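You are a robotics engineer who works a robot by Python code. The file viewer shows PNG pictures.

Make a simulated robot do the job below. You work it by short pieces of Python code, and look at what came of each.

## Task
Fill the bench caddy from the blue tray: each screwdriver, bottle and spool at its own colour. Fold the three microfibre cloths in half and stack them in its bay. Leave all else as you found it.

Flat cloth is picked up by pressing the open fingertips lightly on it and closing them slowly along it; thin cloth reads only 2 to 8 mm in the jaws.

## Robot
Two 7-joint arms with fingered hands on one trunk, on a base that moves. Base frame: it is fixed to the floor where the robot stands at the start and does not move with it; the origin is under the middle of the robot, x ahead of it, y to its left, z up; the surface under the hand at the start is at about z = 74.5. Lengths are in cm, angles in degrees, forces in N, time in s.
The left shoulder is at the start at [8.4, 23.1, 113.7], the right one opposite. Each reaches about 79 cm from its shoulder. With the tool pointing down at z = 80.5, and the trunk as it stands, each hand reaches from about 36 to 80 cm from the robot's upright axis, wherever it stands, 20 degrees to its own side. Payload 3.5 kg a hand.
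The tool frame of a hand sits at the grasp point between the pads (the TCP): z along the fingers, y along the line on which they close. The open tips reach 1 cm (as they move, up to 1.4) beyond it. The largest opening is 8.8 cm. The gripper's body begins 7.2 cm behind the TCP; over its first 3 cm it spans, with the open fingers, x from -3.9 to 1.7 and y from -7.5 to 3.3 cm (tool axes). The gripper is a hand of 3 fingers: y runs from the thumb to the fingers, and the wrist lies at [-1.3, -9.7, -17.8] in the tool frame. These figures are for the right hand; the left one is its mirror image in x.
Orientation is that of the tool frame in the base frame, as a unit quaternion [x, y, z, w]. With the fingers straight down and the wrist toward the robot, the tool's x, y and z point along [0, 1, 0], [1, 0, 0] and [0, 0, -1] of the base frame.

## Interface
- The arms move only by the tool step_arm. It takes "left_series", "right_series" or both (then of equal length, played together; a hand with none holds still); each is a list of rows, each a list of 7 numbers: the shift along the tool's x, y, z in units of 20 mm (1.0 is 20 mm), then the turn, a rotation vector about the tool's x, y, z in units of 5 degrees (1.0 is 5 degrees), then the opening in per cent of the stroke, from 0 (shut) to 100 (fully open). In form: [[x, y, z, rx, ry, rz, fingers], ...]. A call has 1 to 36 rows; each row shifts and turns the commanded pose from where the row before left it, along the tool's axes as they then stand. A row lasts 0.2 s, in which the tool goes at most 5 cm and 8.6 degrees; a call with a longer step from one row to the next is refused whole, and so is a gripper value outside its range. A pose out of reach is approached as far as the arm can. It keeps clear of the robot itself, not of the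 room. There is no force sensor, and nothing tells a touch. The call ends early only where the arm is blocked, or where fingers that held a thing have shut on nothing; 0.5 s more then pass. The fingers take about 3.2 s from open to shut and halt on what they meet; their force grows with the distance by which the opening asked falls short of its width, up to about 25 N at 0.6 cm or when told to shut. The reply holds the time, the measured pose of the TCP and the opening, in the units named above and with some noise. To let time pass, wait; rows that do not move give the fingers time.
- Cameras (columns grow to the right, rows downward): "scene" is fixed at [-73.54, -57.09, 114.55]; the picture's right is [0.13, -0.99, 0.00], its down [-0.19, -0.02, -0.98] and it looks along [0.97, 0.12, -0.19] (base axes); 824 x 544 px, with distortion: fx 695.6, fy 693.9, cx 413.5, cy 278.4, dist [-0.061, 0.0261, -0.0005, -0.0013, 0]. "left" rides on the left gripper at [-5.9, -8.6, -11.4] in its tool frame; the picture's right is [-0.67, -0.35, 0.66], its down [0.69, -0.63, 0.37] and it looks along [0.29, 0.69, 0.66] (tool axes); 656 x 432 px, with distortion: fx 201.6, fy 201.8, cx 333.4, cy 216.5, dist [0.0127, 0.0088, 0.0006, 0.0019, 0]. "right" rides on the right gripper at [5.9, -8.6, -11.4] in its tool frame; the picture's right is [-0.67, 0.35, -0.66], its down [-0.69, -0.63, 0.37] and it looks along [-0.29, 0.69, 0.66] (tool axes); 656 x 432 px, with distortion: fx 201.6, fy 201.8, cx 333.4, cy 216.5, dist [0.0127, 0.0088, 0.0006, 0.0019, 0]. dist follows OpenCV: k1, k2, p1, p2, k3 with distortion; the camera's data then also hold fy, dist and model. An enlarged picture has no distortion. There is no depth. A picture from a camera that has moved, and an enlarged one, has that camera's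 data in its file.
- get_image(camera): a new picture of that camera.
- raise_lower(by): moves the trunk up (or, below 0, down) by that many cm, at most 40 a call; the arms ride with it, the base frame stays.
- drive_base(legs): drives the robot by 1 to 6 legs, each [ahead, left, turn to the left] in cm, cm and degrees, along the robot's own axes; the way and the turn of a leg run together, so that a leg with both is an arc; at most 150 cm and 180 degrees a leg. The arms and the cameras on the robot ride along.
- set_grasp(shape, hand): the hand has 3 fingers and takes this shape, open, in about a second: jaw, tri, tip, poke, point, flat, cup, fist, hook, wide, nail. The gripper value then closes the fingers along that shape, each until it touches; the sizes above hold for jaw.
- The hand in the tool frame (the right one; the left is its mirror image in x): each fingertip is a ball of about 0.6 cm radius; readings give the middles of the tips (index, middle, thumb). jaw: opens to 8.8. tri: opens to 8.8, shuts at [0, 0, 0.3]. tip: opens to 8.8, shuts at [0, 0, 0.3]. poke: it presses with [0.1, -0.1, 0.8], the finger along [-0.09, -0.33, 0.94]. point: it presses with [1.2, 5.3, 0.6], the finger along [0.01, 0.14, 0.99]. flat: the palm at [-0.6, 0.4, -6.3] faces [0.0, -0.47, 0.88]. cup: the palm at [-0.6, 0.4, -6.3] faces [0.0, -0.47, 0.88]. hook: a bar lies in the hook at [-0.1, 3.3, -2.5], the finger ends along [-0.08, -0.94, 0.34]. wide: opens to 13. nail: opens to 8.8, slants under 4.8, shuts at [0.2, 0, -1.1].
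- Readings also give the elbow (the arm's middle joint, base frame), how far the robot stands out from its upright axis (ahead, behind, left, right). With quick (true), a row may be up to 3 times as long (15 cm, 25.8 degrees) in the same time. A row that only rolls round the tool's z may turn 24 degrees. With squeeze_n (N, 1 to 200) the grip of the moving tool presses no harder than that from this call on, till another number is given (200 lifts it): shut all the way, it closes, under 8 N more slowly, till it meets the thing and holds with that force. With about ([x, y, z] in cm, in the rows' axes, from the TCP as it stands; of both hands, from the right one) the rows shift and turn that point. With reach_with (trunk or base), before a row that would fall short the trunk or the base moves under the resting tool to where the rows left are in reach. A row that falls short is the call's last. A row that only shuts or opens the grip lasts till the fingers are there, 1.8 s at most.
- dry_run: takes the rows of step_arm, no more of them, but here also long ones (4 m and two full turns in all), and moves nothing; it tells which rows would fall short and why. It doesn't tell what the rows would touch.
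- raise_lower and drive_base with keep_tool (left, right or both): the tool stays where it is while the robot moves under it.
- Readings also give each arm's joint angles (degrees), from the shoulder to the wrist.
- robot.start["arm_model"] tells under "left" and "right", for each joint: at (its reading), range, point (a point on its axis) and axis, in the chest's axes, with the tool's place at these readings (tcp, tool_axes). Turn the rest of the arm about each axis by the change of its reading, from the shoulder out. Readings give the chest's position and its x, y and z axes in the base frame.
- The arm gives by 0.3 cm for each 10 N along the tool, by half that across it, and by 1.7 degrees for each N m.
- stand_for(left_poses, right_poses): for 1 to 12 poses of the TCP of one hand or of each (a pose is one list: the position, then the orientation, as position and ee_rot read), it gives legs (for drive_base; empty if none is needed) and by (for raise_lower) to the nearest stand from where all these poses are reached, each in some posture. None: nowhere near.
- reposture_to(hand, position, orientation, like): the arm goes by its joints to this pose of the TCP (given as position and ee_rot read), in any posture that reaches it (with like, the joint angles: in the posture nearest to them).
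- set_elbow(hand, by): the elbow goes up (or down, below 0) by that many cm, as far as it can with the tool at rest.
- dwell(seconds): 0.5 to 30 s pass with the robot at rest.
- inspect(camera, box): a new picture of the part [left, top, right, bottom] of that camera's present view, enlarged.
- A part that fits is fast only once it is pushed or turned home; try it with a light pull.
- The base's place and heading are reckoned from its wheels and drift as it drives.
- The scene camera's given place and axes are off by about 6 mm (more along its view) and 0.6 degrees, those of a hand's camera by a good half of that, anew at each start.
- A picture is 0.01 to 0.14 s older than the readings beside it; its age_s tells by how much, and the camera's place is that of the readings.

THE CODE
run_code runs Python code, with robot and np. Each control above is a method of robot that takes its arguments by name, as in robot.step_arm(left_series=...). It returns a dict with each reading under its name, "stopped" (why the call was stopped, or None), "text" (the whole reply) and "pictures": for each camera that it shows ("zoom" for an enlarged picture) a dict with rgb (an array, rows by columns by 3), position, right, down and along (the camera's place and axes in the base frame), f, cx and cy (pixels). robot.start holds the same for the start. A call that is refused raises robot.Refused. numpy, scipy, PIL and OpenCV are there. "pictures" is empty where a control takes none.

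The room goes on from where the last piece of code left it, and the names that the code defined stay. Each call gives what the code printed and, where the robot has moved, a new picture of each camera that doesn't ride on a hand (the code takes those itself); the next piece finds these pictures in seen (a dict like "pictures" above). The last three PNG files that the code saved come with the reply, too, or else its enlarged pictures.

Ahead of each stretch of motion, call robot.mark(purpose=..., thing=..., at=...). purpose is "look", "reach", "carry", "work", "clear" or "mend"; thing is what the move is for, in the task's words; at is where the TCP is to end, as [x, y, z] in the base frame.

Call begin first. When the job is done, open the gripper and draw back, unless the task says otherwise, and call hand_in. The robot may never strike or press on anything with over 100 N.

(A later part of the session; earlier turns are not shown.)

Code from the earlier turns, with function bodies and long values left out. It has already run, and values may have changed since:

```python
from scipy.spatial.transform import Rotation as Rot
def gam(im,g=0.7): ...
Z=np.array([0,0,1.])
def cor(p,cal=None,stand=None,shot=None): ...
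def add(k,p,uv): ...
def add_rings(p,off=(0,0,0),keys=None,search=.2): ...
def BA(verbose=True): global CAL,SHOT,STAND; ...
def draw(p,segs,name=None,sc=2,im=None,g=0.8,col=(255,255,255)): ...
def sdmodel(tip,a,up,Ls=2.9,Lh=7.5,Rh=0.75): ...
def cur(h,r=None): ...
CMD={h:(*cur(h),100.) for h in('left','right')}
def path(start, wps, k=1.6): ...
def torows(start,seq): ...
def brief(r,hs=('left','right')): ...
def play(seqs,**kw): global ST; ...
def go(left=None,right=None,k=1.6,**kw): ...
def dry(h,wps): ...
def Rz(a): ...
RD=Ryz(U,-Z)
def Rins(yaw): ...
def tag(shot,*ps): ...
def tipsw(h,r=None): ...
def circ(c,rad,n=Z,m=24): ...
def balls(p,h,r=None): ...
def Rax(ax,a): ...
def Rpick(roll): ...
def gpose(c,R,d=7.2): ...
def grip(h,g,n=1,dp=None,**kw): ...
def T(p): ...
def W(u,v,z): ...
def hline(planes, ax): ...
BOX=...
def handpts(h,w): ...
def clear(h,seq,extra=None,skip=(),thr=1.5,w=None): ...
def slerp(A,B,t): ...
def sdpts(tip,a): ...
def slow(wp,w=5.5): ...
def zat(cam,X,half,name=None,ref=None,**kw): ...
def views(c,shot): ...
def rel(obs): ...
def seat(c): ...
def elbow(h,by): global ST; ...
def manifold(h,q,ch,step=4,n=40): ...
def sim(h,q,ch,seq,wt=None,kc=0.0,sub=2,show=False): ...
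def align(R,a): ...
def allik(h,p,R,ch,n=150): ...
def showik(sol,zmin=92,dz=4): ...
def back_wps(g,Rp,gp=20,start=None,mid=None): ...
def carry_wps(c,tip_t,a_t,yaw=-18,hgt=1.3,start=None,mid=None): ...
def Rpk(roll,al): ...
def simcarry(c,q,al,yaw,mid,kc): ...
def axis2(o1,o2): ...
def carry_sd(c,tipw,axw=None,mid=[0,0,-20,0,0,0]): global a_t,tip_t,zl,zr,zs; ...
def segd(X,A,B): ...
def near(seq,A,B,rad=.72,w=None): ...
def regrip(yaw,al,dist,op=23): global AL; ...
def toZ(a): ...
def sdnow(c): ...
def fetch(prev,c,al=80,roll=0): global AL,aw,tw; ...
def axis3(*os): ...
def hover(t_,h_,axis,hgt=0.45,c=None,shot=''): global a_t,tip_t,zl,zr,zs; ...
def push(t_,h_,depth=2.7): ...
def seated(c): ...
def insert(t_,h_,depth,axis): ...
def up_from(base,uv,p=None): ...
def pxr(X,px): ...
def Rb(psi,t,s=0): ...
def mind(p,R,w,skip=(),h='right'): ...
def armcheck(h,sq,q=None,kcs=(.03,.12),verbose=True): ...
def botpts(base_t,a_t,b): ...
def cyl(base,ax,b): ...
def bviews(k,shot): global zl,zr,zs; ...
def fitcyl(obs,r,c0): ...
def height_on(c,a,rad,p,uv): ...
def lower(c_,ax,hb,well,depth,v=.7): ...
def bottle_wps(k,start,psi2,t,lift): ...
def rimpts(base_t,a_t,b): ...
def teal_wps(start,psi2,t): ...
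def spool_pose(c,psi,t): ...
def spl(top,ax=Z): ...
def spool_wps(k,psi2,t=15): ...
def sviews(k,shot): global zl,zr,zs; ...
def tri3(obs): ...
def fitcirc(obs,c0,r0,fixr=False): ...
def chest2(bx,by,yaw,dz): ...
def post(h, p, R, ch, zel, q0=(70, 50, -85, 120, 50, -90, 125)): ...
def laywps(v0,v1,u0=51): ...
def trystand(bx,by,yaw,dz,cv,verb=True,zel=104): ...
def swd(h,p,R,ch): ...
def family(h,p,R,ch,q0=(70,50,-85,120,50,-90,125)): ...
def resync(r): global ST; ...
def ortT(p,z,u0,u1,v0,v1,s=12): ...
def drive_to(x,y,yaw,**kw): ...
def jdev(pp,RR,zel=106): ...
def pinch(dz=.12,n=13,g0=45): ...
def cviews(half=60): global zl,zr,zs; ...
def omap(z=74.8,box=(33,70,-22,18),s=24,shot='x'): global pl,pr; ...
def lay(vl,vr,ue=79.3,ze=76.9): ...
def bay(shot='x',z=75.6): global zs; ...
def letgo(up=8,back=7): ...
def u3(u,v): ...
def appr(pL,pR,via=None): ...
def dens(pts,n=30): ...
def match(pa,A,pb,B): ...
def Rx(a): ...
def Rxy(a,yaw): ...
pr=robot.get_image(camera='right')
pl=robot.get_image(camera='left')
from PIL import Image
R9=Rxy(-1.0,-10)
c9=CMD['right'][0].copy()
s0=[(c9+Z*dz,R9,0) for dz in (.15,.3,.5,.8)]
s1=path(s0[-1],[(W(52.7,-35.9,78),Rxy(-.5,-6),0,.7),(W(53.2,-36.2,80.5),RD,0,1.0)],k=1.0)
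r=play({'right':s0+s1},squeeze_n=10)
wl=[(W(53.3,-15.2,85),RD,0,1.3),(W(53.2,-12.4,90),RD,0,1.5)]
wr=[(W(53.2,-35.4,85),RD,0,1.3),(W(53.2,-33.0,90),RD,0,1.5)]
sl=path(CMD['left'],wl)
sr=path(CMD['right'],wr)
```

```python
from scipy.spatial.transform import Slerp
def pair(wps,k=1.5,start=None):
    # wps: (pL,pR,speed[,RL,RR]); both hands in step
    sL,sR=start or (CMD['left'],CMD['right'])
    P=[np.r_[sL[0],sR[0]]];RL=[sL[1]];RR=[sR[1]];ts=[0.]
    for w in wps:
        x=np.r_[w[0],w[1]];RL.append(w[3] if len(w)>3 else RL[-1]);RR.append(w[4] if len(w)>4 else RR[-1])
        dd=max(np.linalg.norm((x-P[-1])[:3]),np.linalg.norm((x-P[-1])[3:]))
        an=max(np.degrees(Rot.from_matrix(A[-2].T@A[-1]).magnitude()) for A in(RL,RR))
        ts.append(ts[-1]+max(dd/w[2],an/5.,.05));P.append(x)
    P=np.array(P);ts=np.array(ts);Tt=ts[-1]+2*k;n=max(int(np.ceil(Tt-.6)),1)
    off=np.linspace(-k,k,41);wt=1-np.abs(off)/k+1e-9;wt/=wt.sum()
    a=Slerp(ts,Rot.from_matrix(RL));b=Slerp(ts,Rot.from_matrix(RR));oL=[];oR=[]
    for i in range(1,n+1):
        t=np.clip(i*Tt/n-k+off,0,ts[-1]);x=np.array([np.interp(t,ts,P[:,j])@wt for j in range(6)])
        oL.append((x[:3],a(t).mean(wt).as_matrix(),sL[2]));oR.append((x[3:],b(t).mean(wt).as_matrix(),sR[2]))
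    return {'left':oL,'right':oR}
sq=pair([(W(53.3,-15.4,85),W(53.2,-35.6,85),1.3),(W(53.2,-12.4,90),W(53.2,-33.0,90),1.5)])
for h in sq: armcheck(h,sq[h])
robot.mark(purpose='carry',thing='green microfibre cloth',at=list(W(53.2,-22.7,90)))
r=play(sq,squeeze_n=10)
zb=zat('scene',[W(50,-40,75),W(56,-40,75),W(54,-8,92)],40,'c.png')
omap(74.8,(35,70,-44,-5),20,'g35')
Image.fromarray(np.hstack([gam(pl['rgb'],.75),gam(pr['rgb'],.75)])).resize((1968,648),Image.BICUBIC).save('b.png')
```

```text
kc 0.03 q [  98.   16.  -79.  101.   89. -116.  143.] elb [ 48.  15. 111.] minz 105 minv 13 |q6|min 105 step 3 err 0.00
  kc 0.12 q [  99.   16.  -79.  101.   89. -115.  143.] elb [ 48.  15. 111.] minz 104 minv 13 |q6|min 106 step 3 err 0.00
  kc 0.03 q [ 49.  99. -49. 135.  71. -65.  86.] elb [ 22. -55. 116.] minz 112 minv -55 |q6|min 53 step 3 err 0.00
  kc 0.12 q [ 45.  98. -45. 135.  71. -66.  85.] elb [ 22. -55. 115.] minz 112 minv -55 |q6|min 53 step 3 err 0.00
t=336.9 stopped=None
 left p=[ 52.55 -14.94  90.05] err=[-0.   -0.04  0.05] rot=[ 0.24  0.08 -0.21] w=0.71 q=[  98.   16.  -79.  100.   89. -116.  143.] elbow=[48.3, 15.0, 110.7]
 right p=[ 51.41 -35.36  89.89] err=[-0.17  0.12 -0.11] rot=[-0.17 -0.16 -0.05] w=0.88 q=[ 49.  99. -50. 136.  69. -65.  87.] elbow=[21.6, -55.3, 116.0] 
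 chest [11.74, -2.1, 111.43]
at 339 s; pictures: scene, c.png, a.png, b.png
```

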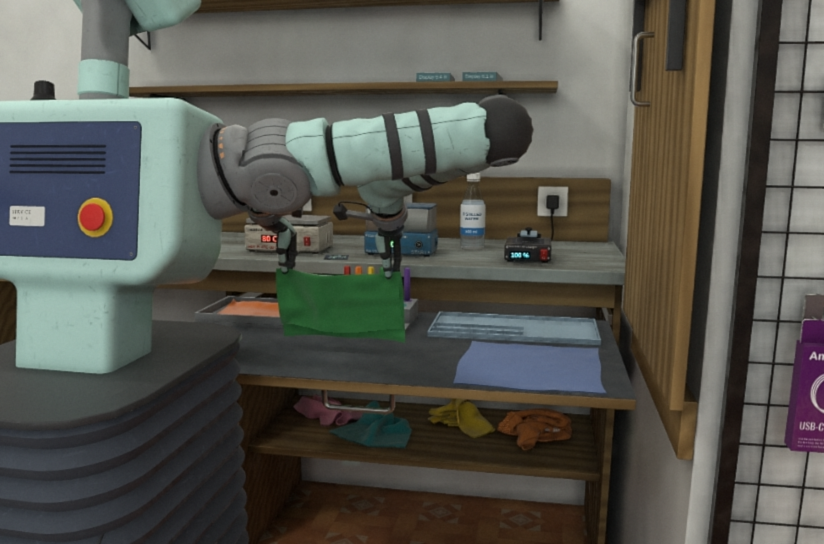

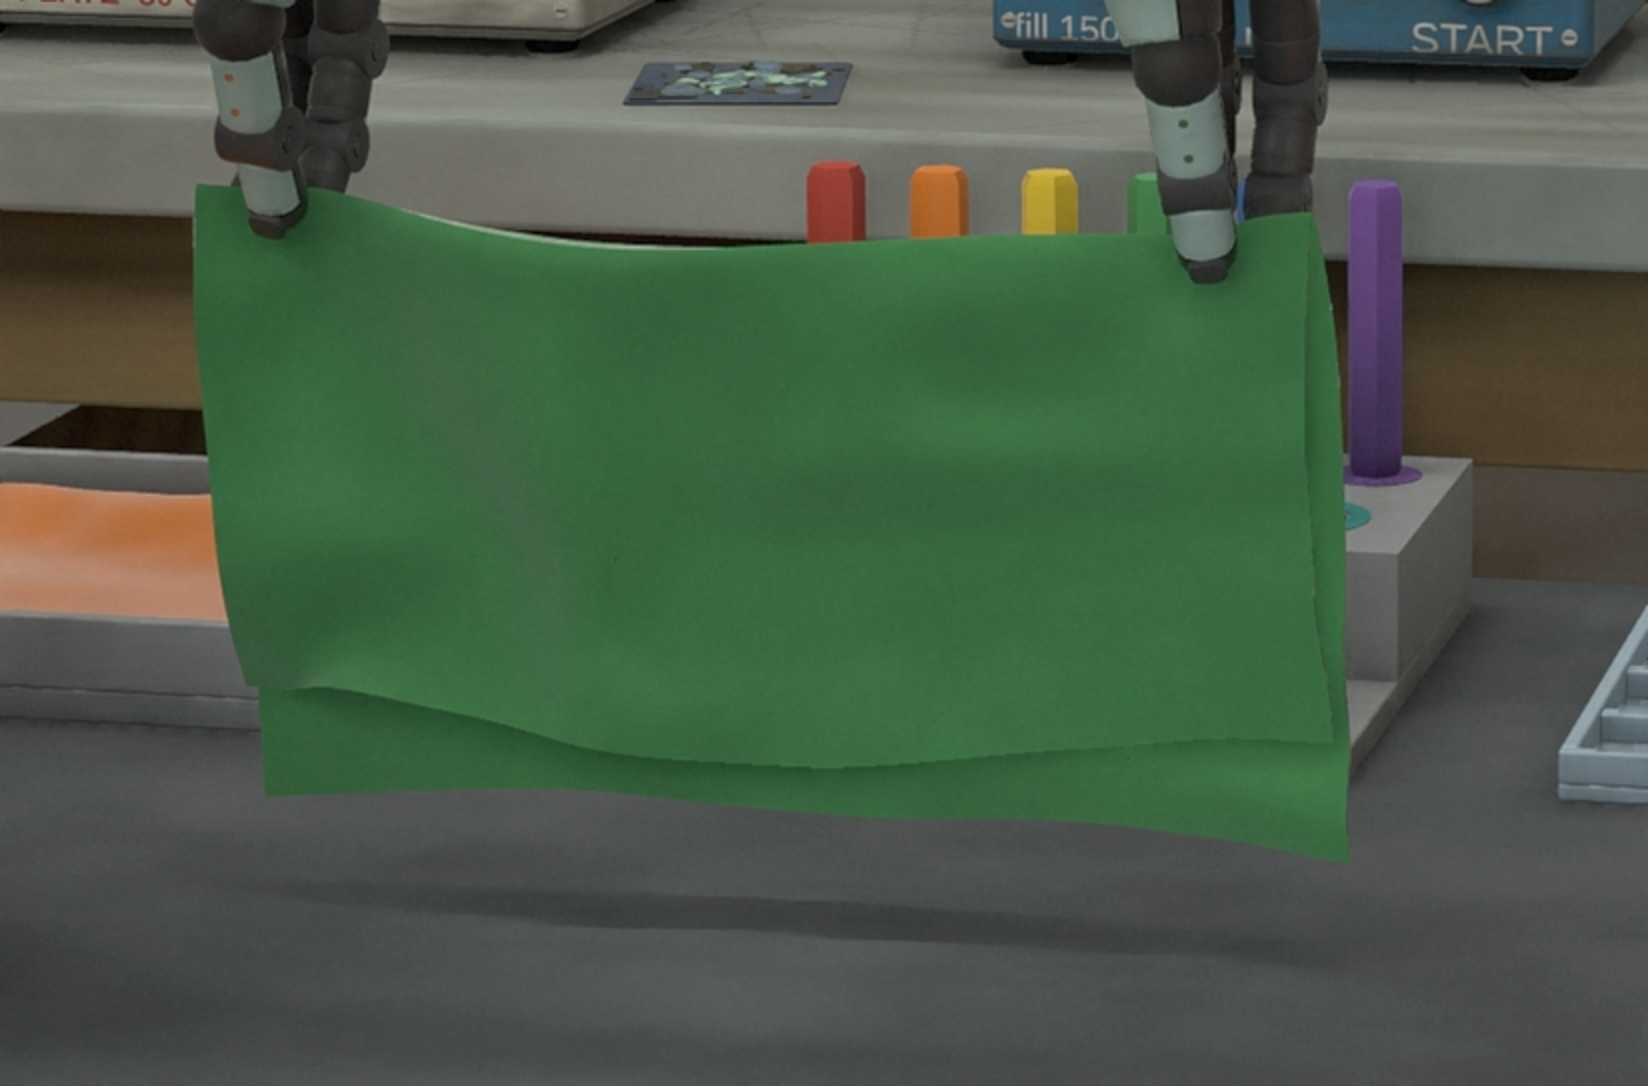

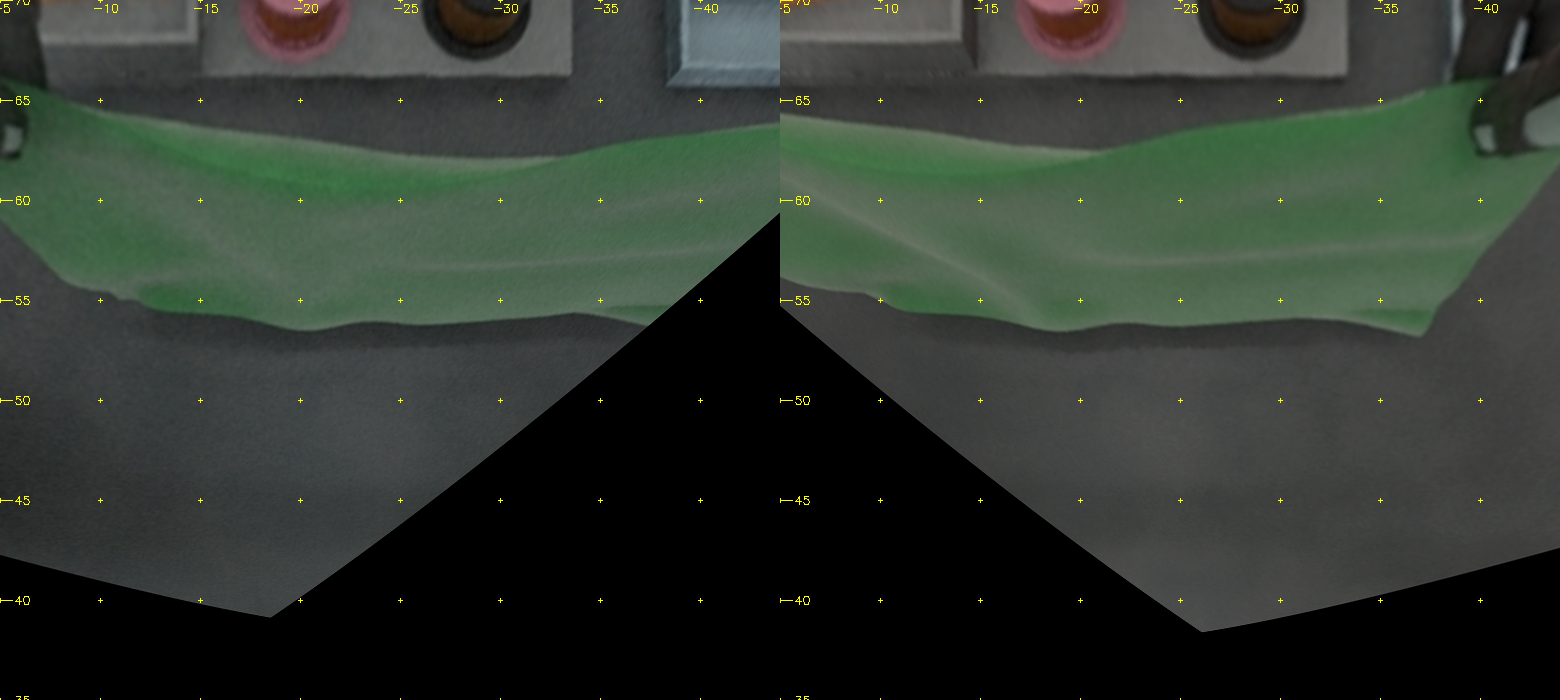

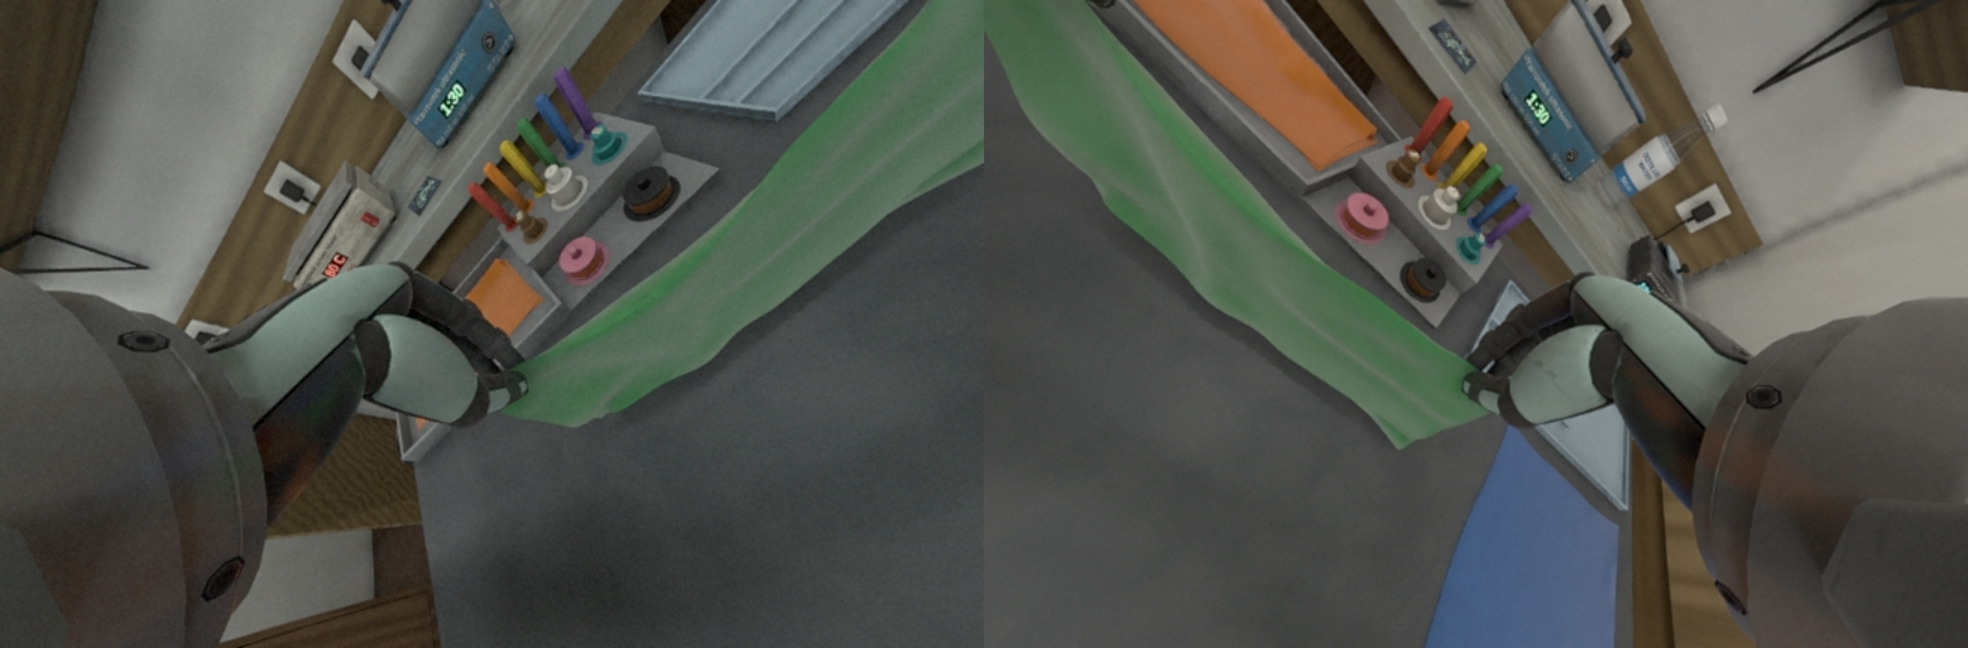

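```python
def layp(vl,vr,ue,ze,dz=0.7):
    pts=[(59.5,87.0+dz,1.7),(66,85.3+dz,1.6),(71,83.7+dz,1.4),(75.5,80.6+dz+.3,1.2),(ue-.7,ze+1.0,1.0),(ue,ze,.7)]
    return [(W(u,vl,z),W(u,vr,z),s,RD,RD) for u,z,s in pts]
vl,vr=10.05,-10.95
wps=[(W(53.4,-7.9,90),W(53.2,-28.6,90),2.0),(W(54.5,vl-2.2,90),W(54.5,vr-2.2,90),2.6),(W(56,vl,89.3),W(56,vr,89.3),1.7)]+layp(vl,vr,79.6,78.1)
sq=pair(wps)
for h in sq:
    armcheck(h,sq[h]);clear(h,sq[h])
    s=sq[h][1::2]+[sq[h][-1]]
    print(robot.dry_run(**{h+'_series':torows(CMD[h],s)})['text'][:300])
print(len(sq['left']))
```

```text
kc 0.03 q [ 79.  28. -70.  51.  64. -60.  67.] elb [ 47.  24. 103.] minz 103 minv 17 |q6|min 60 step 5 err 0.00
  kc 0.12 q [ 76.  26. -62.  51.  60. -63.  65.] elb [ 47.  24. 101.] minz 101 minv 17 |q6|min 62 step 5 err 0.00
clear left 33 {'bayB': (1.32, 'midD', 32)}
every row is in reach
left fingertips at the last pose, as now bent (base frame): [[80.9, 5.6, 77.9], [81.1, 7.0, 78.0], [79.7, 6.1, 78.1]]
  kc 0.03 q [ 76.  24. -62.  49.  59. -63.  66.] elb [ 45. -30. 101.] minz 101 minv -54 |q6|min 63 step 7 err 0.00
  kc 0.12 q [ 75.  23. -58.  49.  57. -65.  65.] elb [ 44. -29. 101.] minz 101 minv -54 |q6|min 65 step 8 err 0.00
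clear right 33 {'bayB': (1.32, 'midD', 32)}
right hand would fall short: row 4, 5, 6, 7, 8, 9, 10, 11, 12, 13, 14, 15, 16, 17 (row 4: the arm would meet the other arm; short by 3.6 cm and 0.0 degrees; another posture of the arm reaches the last pose; with reach_with the robot looks for a place from which the rows are in reach)
right fingertip
33
at 339 s; pictures: scene
```

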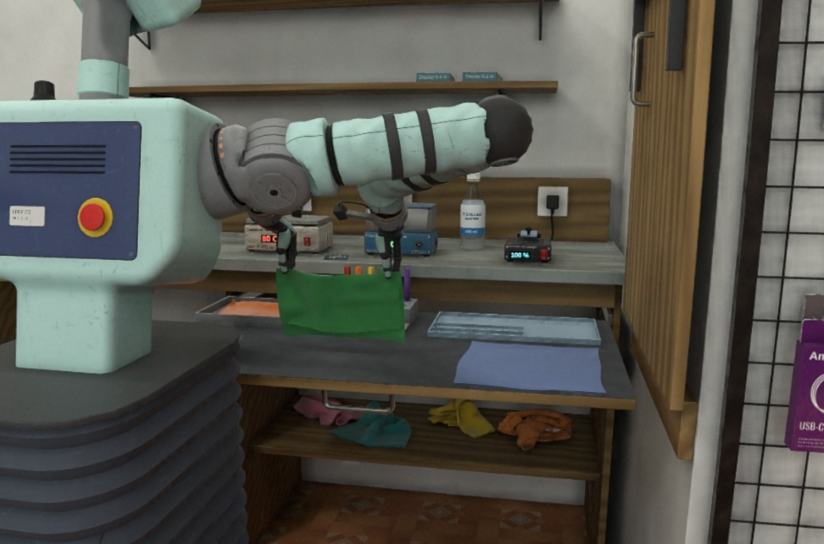

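```python
t=robot.dry_run(**{h+'_series':torows(CMD[h],sq[h]) for h in sq})['text'];print(t[:500])
if 'fall short' not in t:
    robot.mark(purpose='carry',thing='green microfibre cloth',at=list(W(79.6,-.45,78.1)))
    r=play(sq,squeeze_n=10)
    bay('g36',76.2)
```

```text
every row is in reach
left fingertips at the last pose, as now bent (base frame): [[80.9, 5.6, 77.9], [81.1, 7.0, 78.0], [79.7, 6.1, 78.1]]
right fingertips at the last pose, as now bent (base frame): [[80.0, -14.1, 77.9], [79.8, -15.5, 77.8], [78.7, -14.5, 78.1]]
t=346.6 stopped=None
 left p=[80.02  6.19 78.2 ] err=[ 0.03 -0.09  0.1 ] rot=[ 0.25  0.08 -0.29] w=0.71 q=[ 79.  28. -71.  52.  64. -60.  68.] elbow=[47.3, 24.3, 103.0]
 right p=[ 78.98 -14.64  78.02] err=[-0.01  0.06 -0.08] rot=[-0.17 -0.16 -0.21] w=0.88 q=[ 76.  24. -63.  50.  59. -64.  68.] elbow=[44.5, -29.9, 101.5] 
 chest [11.94, -1.92, 111.41]
at 347 s; pictures: scene, a.png, c.png, b.png
```

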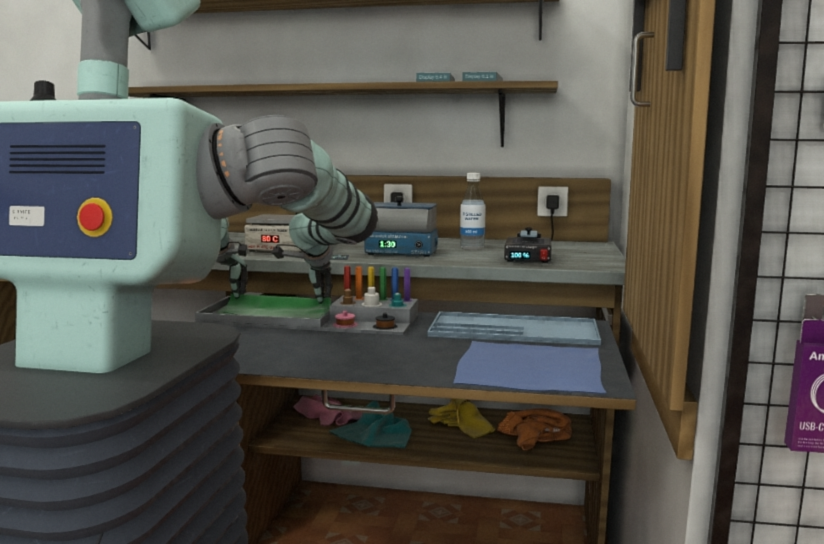

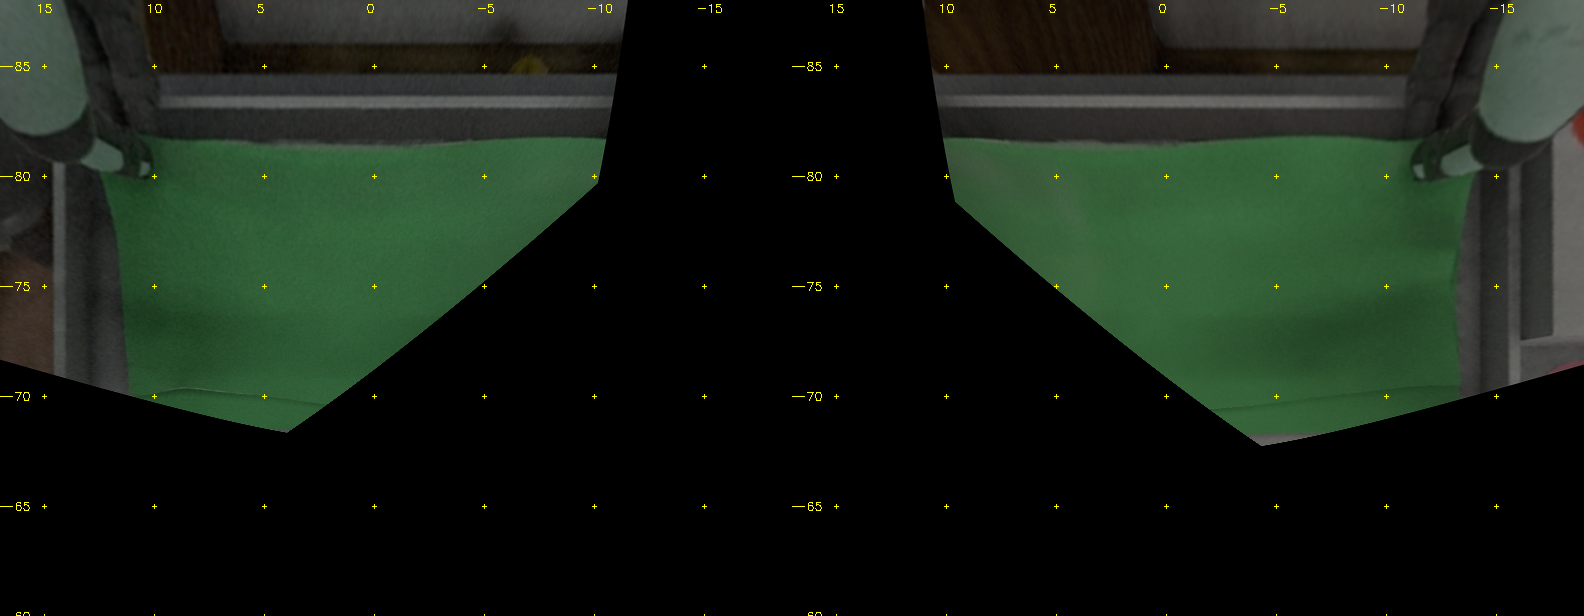

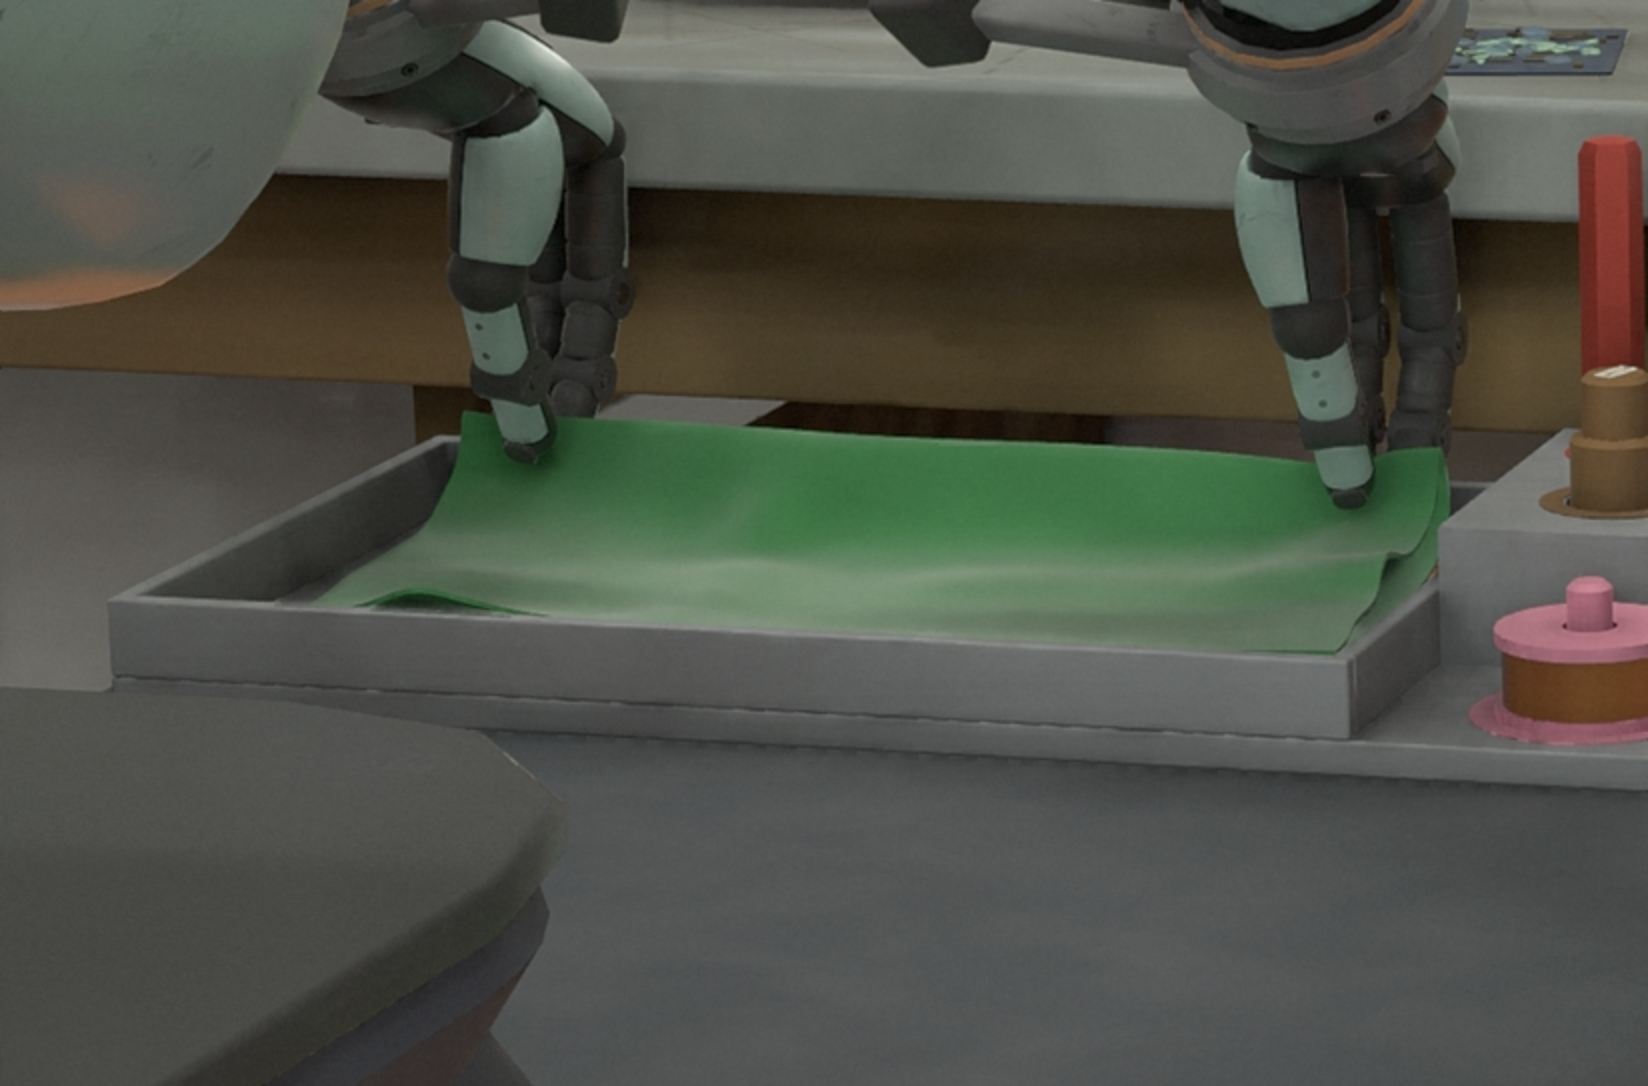

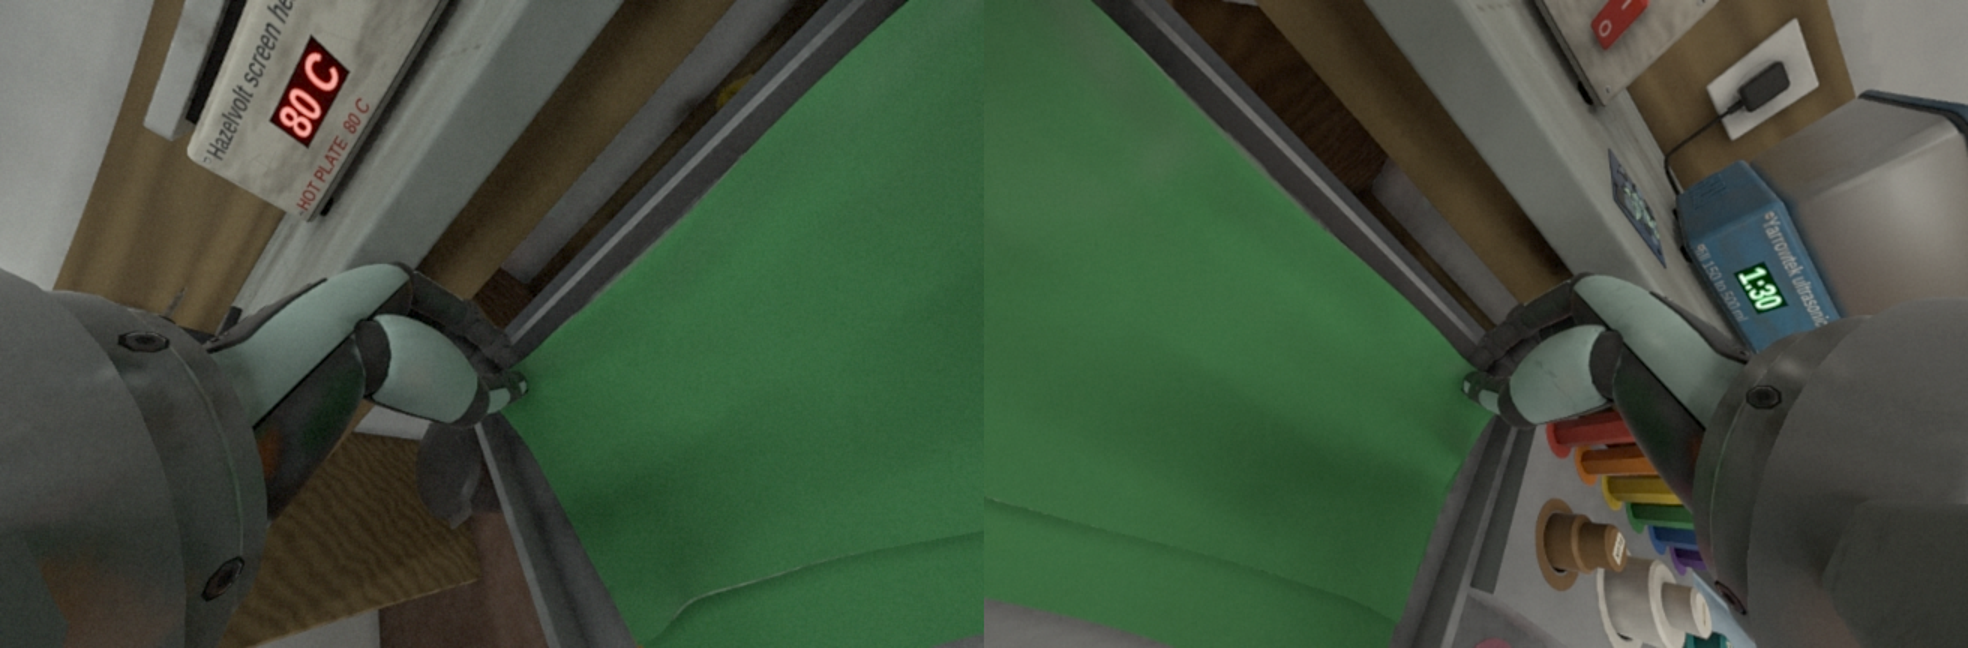

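```python
sq=letgo(8,8)
robot.mark(purpose='clear',thing='green microfibre cloth',at=list(W(71.6,-.45,86.1)))
r=play(sq,squeeze_n=25)
bay('g37',76.2)
```

```text
clear left 12 {'bayB': (0.55, 'idx', 1)}
clear right 12 {'bayB': (0.55, 'idx', 1)}
t=350.1 stopped=None
 left p=[72.    6.63 86.22] err=[ 0.01 -0.03  0.12] rot=[ 0.16 -0.   -0.21] w=3.81 q=[ 81.  45. -70.  89.  70. -81.  91.] elbow=[46.4, 32.3, 107.2]
 right p=[ 70.87 -14.21  86.09] err=[-0.13  0.11 -0.01] rot=[-0.17 -0.16 -0.21] w=3.74 q=[ 76.  40. -61.  88.  67. -89.  91.] elbow=[43.1, -37.7, 104.0] 
 chest [11.91, -1.91, 111.41]
at 350 s; pictures: scene, a.png, c.png, b.png
```

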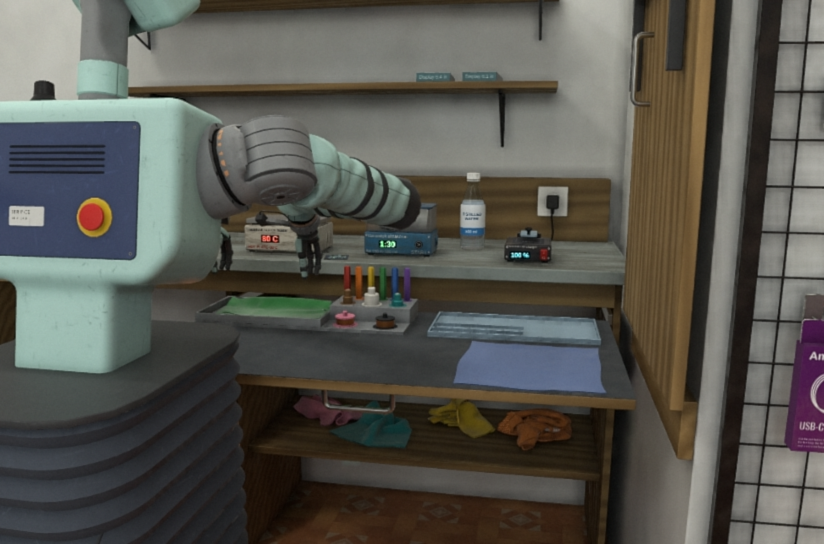

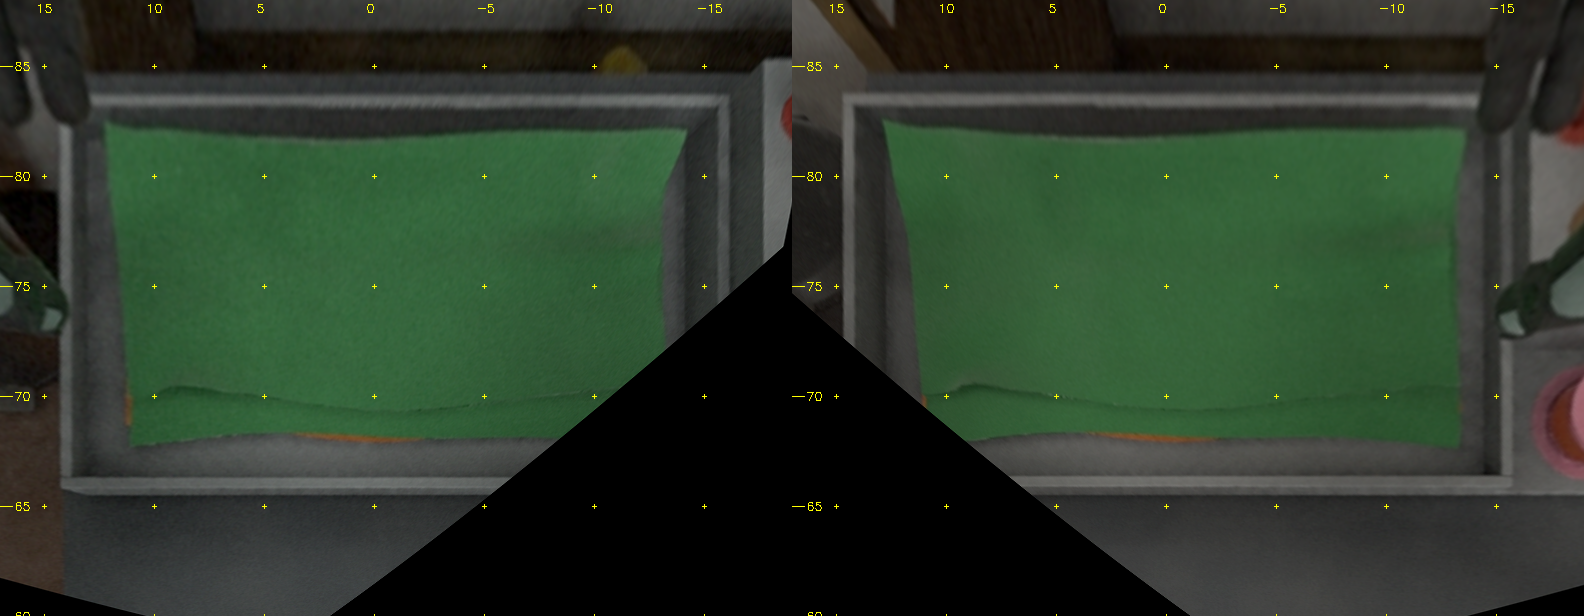

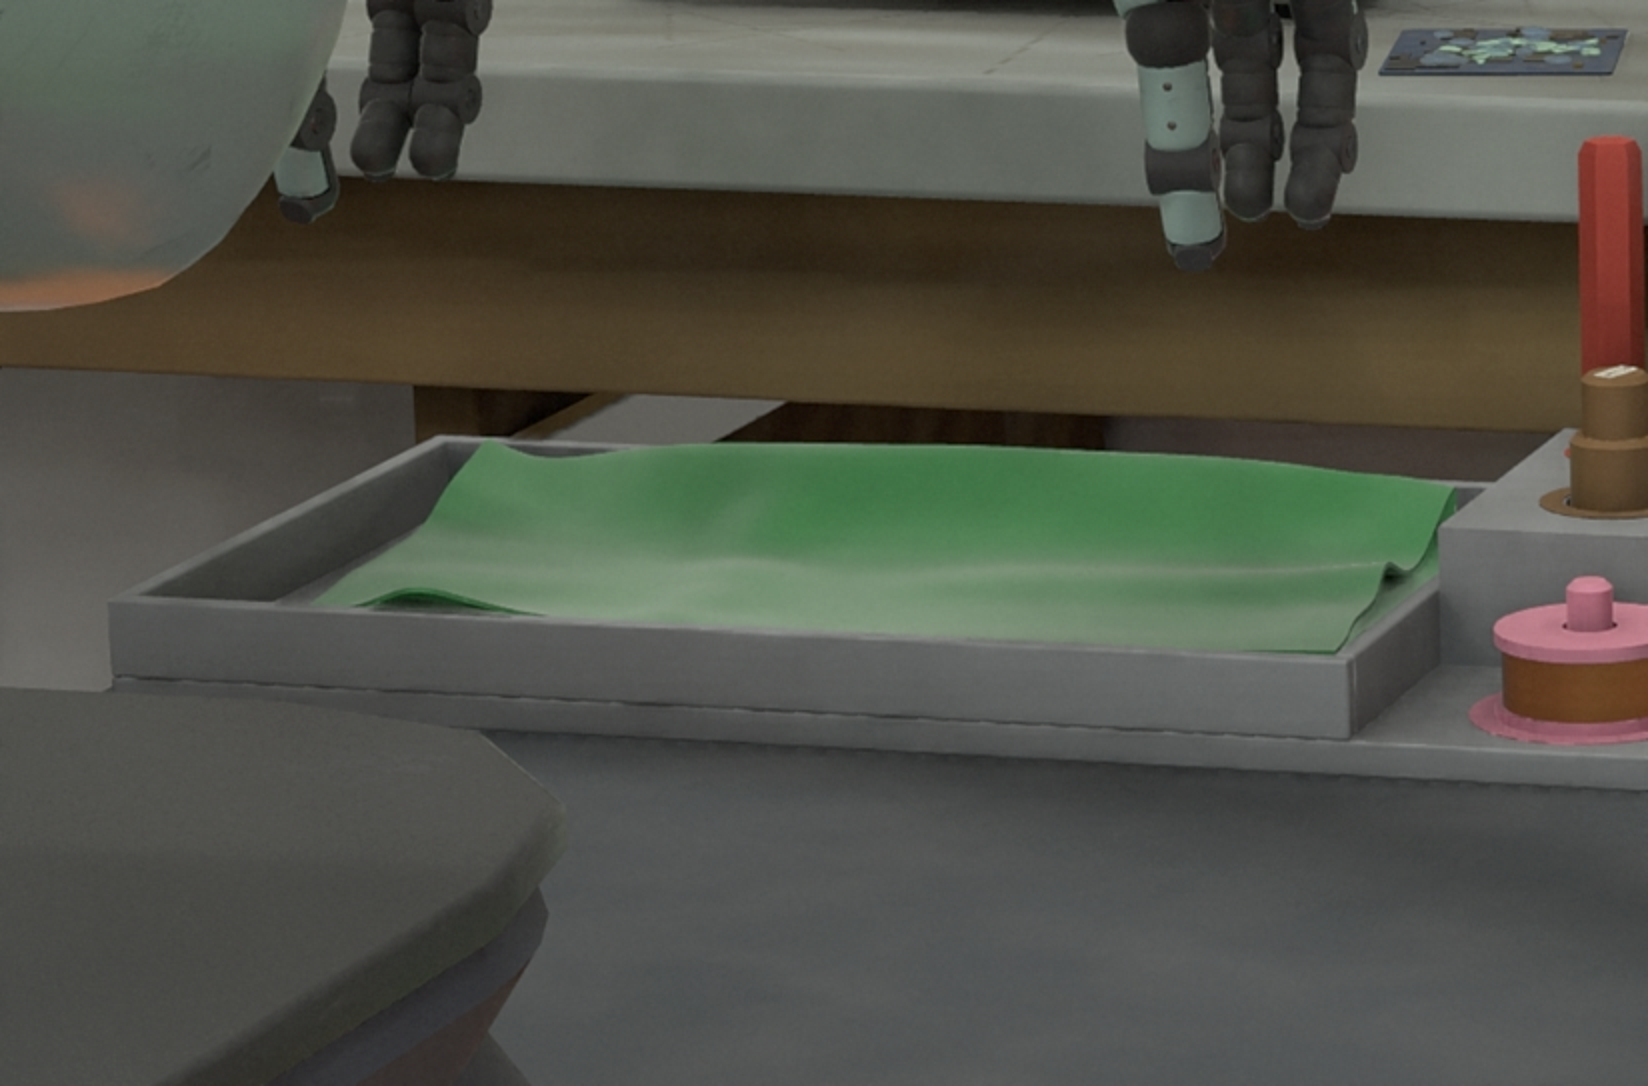

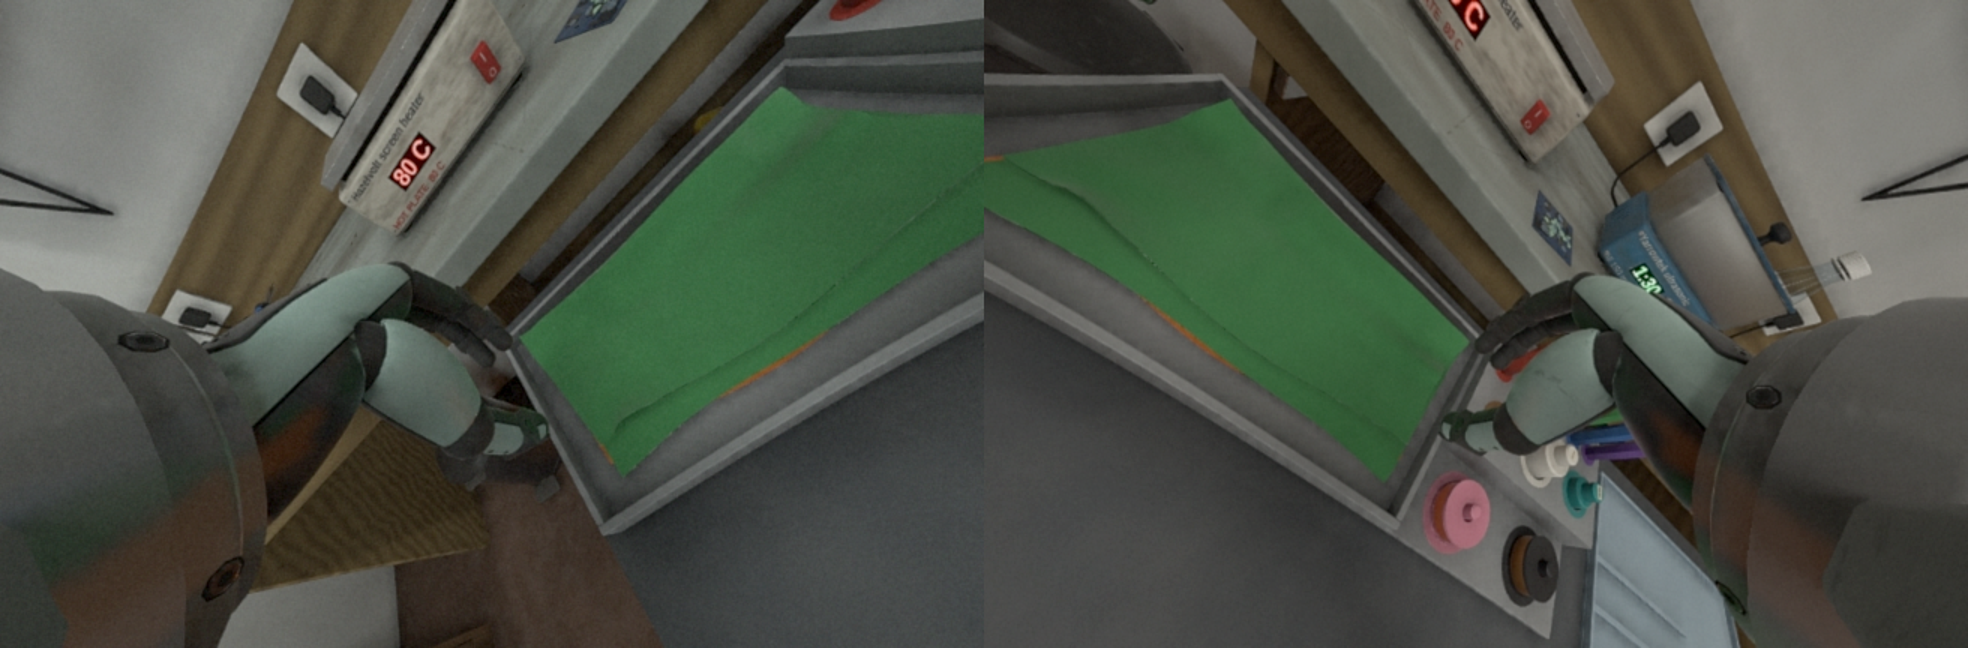

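```python
RB=Rxy(-4,-5)
hov=W(54.6,-49.3,79.5)
sr=path(CMD['right'],[(W(62,-17,87),Rxy(-1,-1),52,3.0),(W(56,-42,84.5),Rxy(-3.5,-4.5),68,3.3),(hov,RB,72,2.2)])
sl=path(CMD['left'],[(W(57,8,84.5),RD,62,2.0)])
for h,s in(('left',sl),('right',sr)):
    o=armcheck(h,s);clear(h,s)
drag=path(sr[-1],[(W(54.6,-49.3,75.5),RB,72,1.),(W(54.2,-17,75.5),RB,72,1.6)])
armcheck('right',sr+drag);clear('right',drag,thr=3)
n=max(len(sl),len(sr));sl+= [sl[-1]]*(n-len(sl));sr+=[sr[-1]]*(n-len(sr))
print(robot.dry_run(left_series=torows(CMD['left'],sl),right_series=torows(CMD['right'],sr))['text'])
print(BOX)
```

```text
kc 0.03 q [  75.   50.  -74.  122.   69. -103.  122.] elb [ 45.  36. 105.] minz 105 minv 35 |q6|min 81 step 5 err 0.00
  kc 0.12 q [  72.   49.  -70.  122.   69. -105.  121.] elb [ 44.  36. 104.] minz 104 minv 35 |q6|min 82 step 5 err 0.00
clear left 11 {}
  kc 0.03 q [ 29. 101. -55. 109.  42. -24.  78.] elb [ 19. -56. 115.] minz 104 minv -55 |q6|min 24 step 8 err 0.00
  kc 0.12 q [ 23. 100. -49. 109.  44. -25.  75.] elb [ 19. -56. 114.] minz 104 minv -55 |q6|min 25 step 8 err 0.00
clear right 19 {}
  kc 0.03 q [  36.   46.  -52.  124.   40. -103.  107.] elb [ 29. -45.  92.] minz 92 minv -55 |q6|min 24 step 8 err 0.00
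  kc 0.12 q [  28.   39.  -42.  123.   37. -104.   96.] elb [ 26. -42.  88.] minz 88 minv -55 |q6|min 25 step 8 err 0.00
clear right 27 {'table': (-0.36, 'th', 26)}
every row is in reach
left fingertips at the last pose, as now bent (base frame): [[59.8, 4.6, 84.2], [60.0, 6.0, 84.3], [54.8, 5.5, 84.4]]
right fingertips at the last pose, as now bent (base frame): [[54.7, -51.6, 79.3], [54.6, -53.0, 79.3], [49.6, -51.4, 79.0]]
{'table': ([36.5, -77, 70], [86, 15, 74.65]), 'slab': ([85.25, -80, 83.25], [130, 60, 86.3]), 'apron': ([88.2, -80, 77.3], [92, 60, 83.3]), 'wall': ([22, -90, 78], [130, -78.9, 170]), 'block': ([72.3, -33.1, 74], [82.7, -15.1, 78.68]), 'bayF': ([65.7, -15, 74], [66.2, 13.9, 77.2]), 'bayB': ([82.1, -15, 74], [82.6, 13.9, 77.2]), 'bayL': ([65.7, 13.4, 74], [82.6, 13.9, 77.2]), 'bayR': ([65.7, -15.6, 74], [82.6, -15.1, 77.2]), 'pegP': ([68.3, -20.2, 74], [69.5, -19, 78.4]), 'pegB': ([68.3, -29, 74], [69.5, -27.8, 78.4]), 'white': ([np.float64(74.02016812673398), np.float64(-25.47325876746114), 74], [np.float64(77.22016812673397), np.float64(-22.273258767461137), 80.8]), 'brown': ([np.float64(74.5000257629595), np.float64(-19.47668174419988), 74], [np.float64(76.70002576295948), np.float64(-17.276681744199877), 81.6]), 'teal': ([np.float64(74.32755833476722), np.float64(-31.06748342767759), 74], [np.float64(76.92755833476721), np.float64(-28.46748342767759), 81.2]), 'ultra': ([97, -45, 86], [115, -25, 98]), 'charger': ([92, -72, 86], [105, -58, 93]), 'sd_red': ([np.float64(79.64908892967627), np.float64(-17.717748260151915), np.float64(78.67084854007342)], [np.float64(81.14908892967627), np.float64(-16.217748260151915), np.float64(86.17084854007342)]), 'sd_orange': ([np.float64(79.65579804015084), np.float64(-20.513403015870843), np.float64(78.67775896876869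)], [np.float64(81.15579804015084), np.float64(-19.013403015870843), np.float64(86.17775896876869)]), 'sd_yellow': ([np.float64(79.66178676936607), np.float64(-23.310097352129894), np.float64(78.68966292347669)], [np.float64(81.16178676936607), np.float64(-21.810097352129894), np.float64(86.18966292347669)]), 'sd_green': ([np.float64(79.6654448558081), np.float64(-26.106644260308205), np.float64(78.67680026147336)], [np.float64(81.1654448558081), np.float64(-24.606644260308205), np.float64(86.17680026147336)]), 'sd_blue': ([np.float64(79.6729346704389), np.float64(-28.907014017688965), np.float64(78.67680502805713)], [np.float64(81.1729346704389), np.float64(-27.407014017688965), np.float64(86.17680502805713)]), 'sd_purple': ([np.float64(79.68079597207006), np.float64(-31.706411066815367), np.float64(78.67589983786773)], [np.float64(81.18079597207006), np.float64(-30.206411066815367), np.float64(86.17589983786773)]), 'trayB': ([82.3, -73, 74], [82.65, -38.1, 75.87]), 'trayR': ([65.8, -73.05, 74], [82.65, -72.7, 75.87]), 'whitecap': ([np.float64(74.82016812673398), np.float64(-24.67325876746114), 74], [np.float64(76.42016812673397), np.float64(-23.073258767461137), 82.3]), 'trayF': ([65.8, -73.05, 74], [66.2, -38.1, 75.87]), 'trayfloor': ([65.8, -73.05, 74], [82.6, -38.1, 75.1]), 'plate': ([65.7, -33.1, 74], [82.6, 13.9, 75.3]), 'sp_pink': ([np.float64(66.93202685260071), np.float64(-21.602697951898506), 74], [np.float64(70.93202685260071), np.float64(-17.602697951898506), 77.4]), 'sp_black': ([np.float64(66.94188501369521), np.float64(-30.497857556225703), 74], [np.float64(71.1418850136952), np.float64(-26.2978575562257), 77.4])}
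at 350 s; pictures: scene
```

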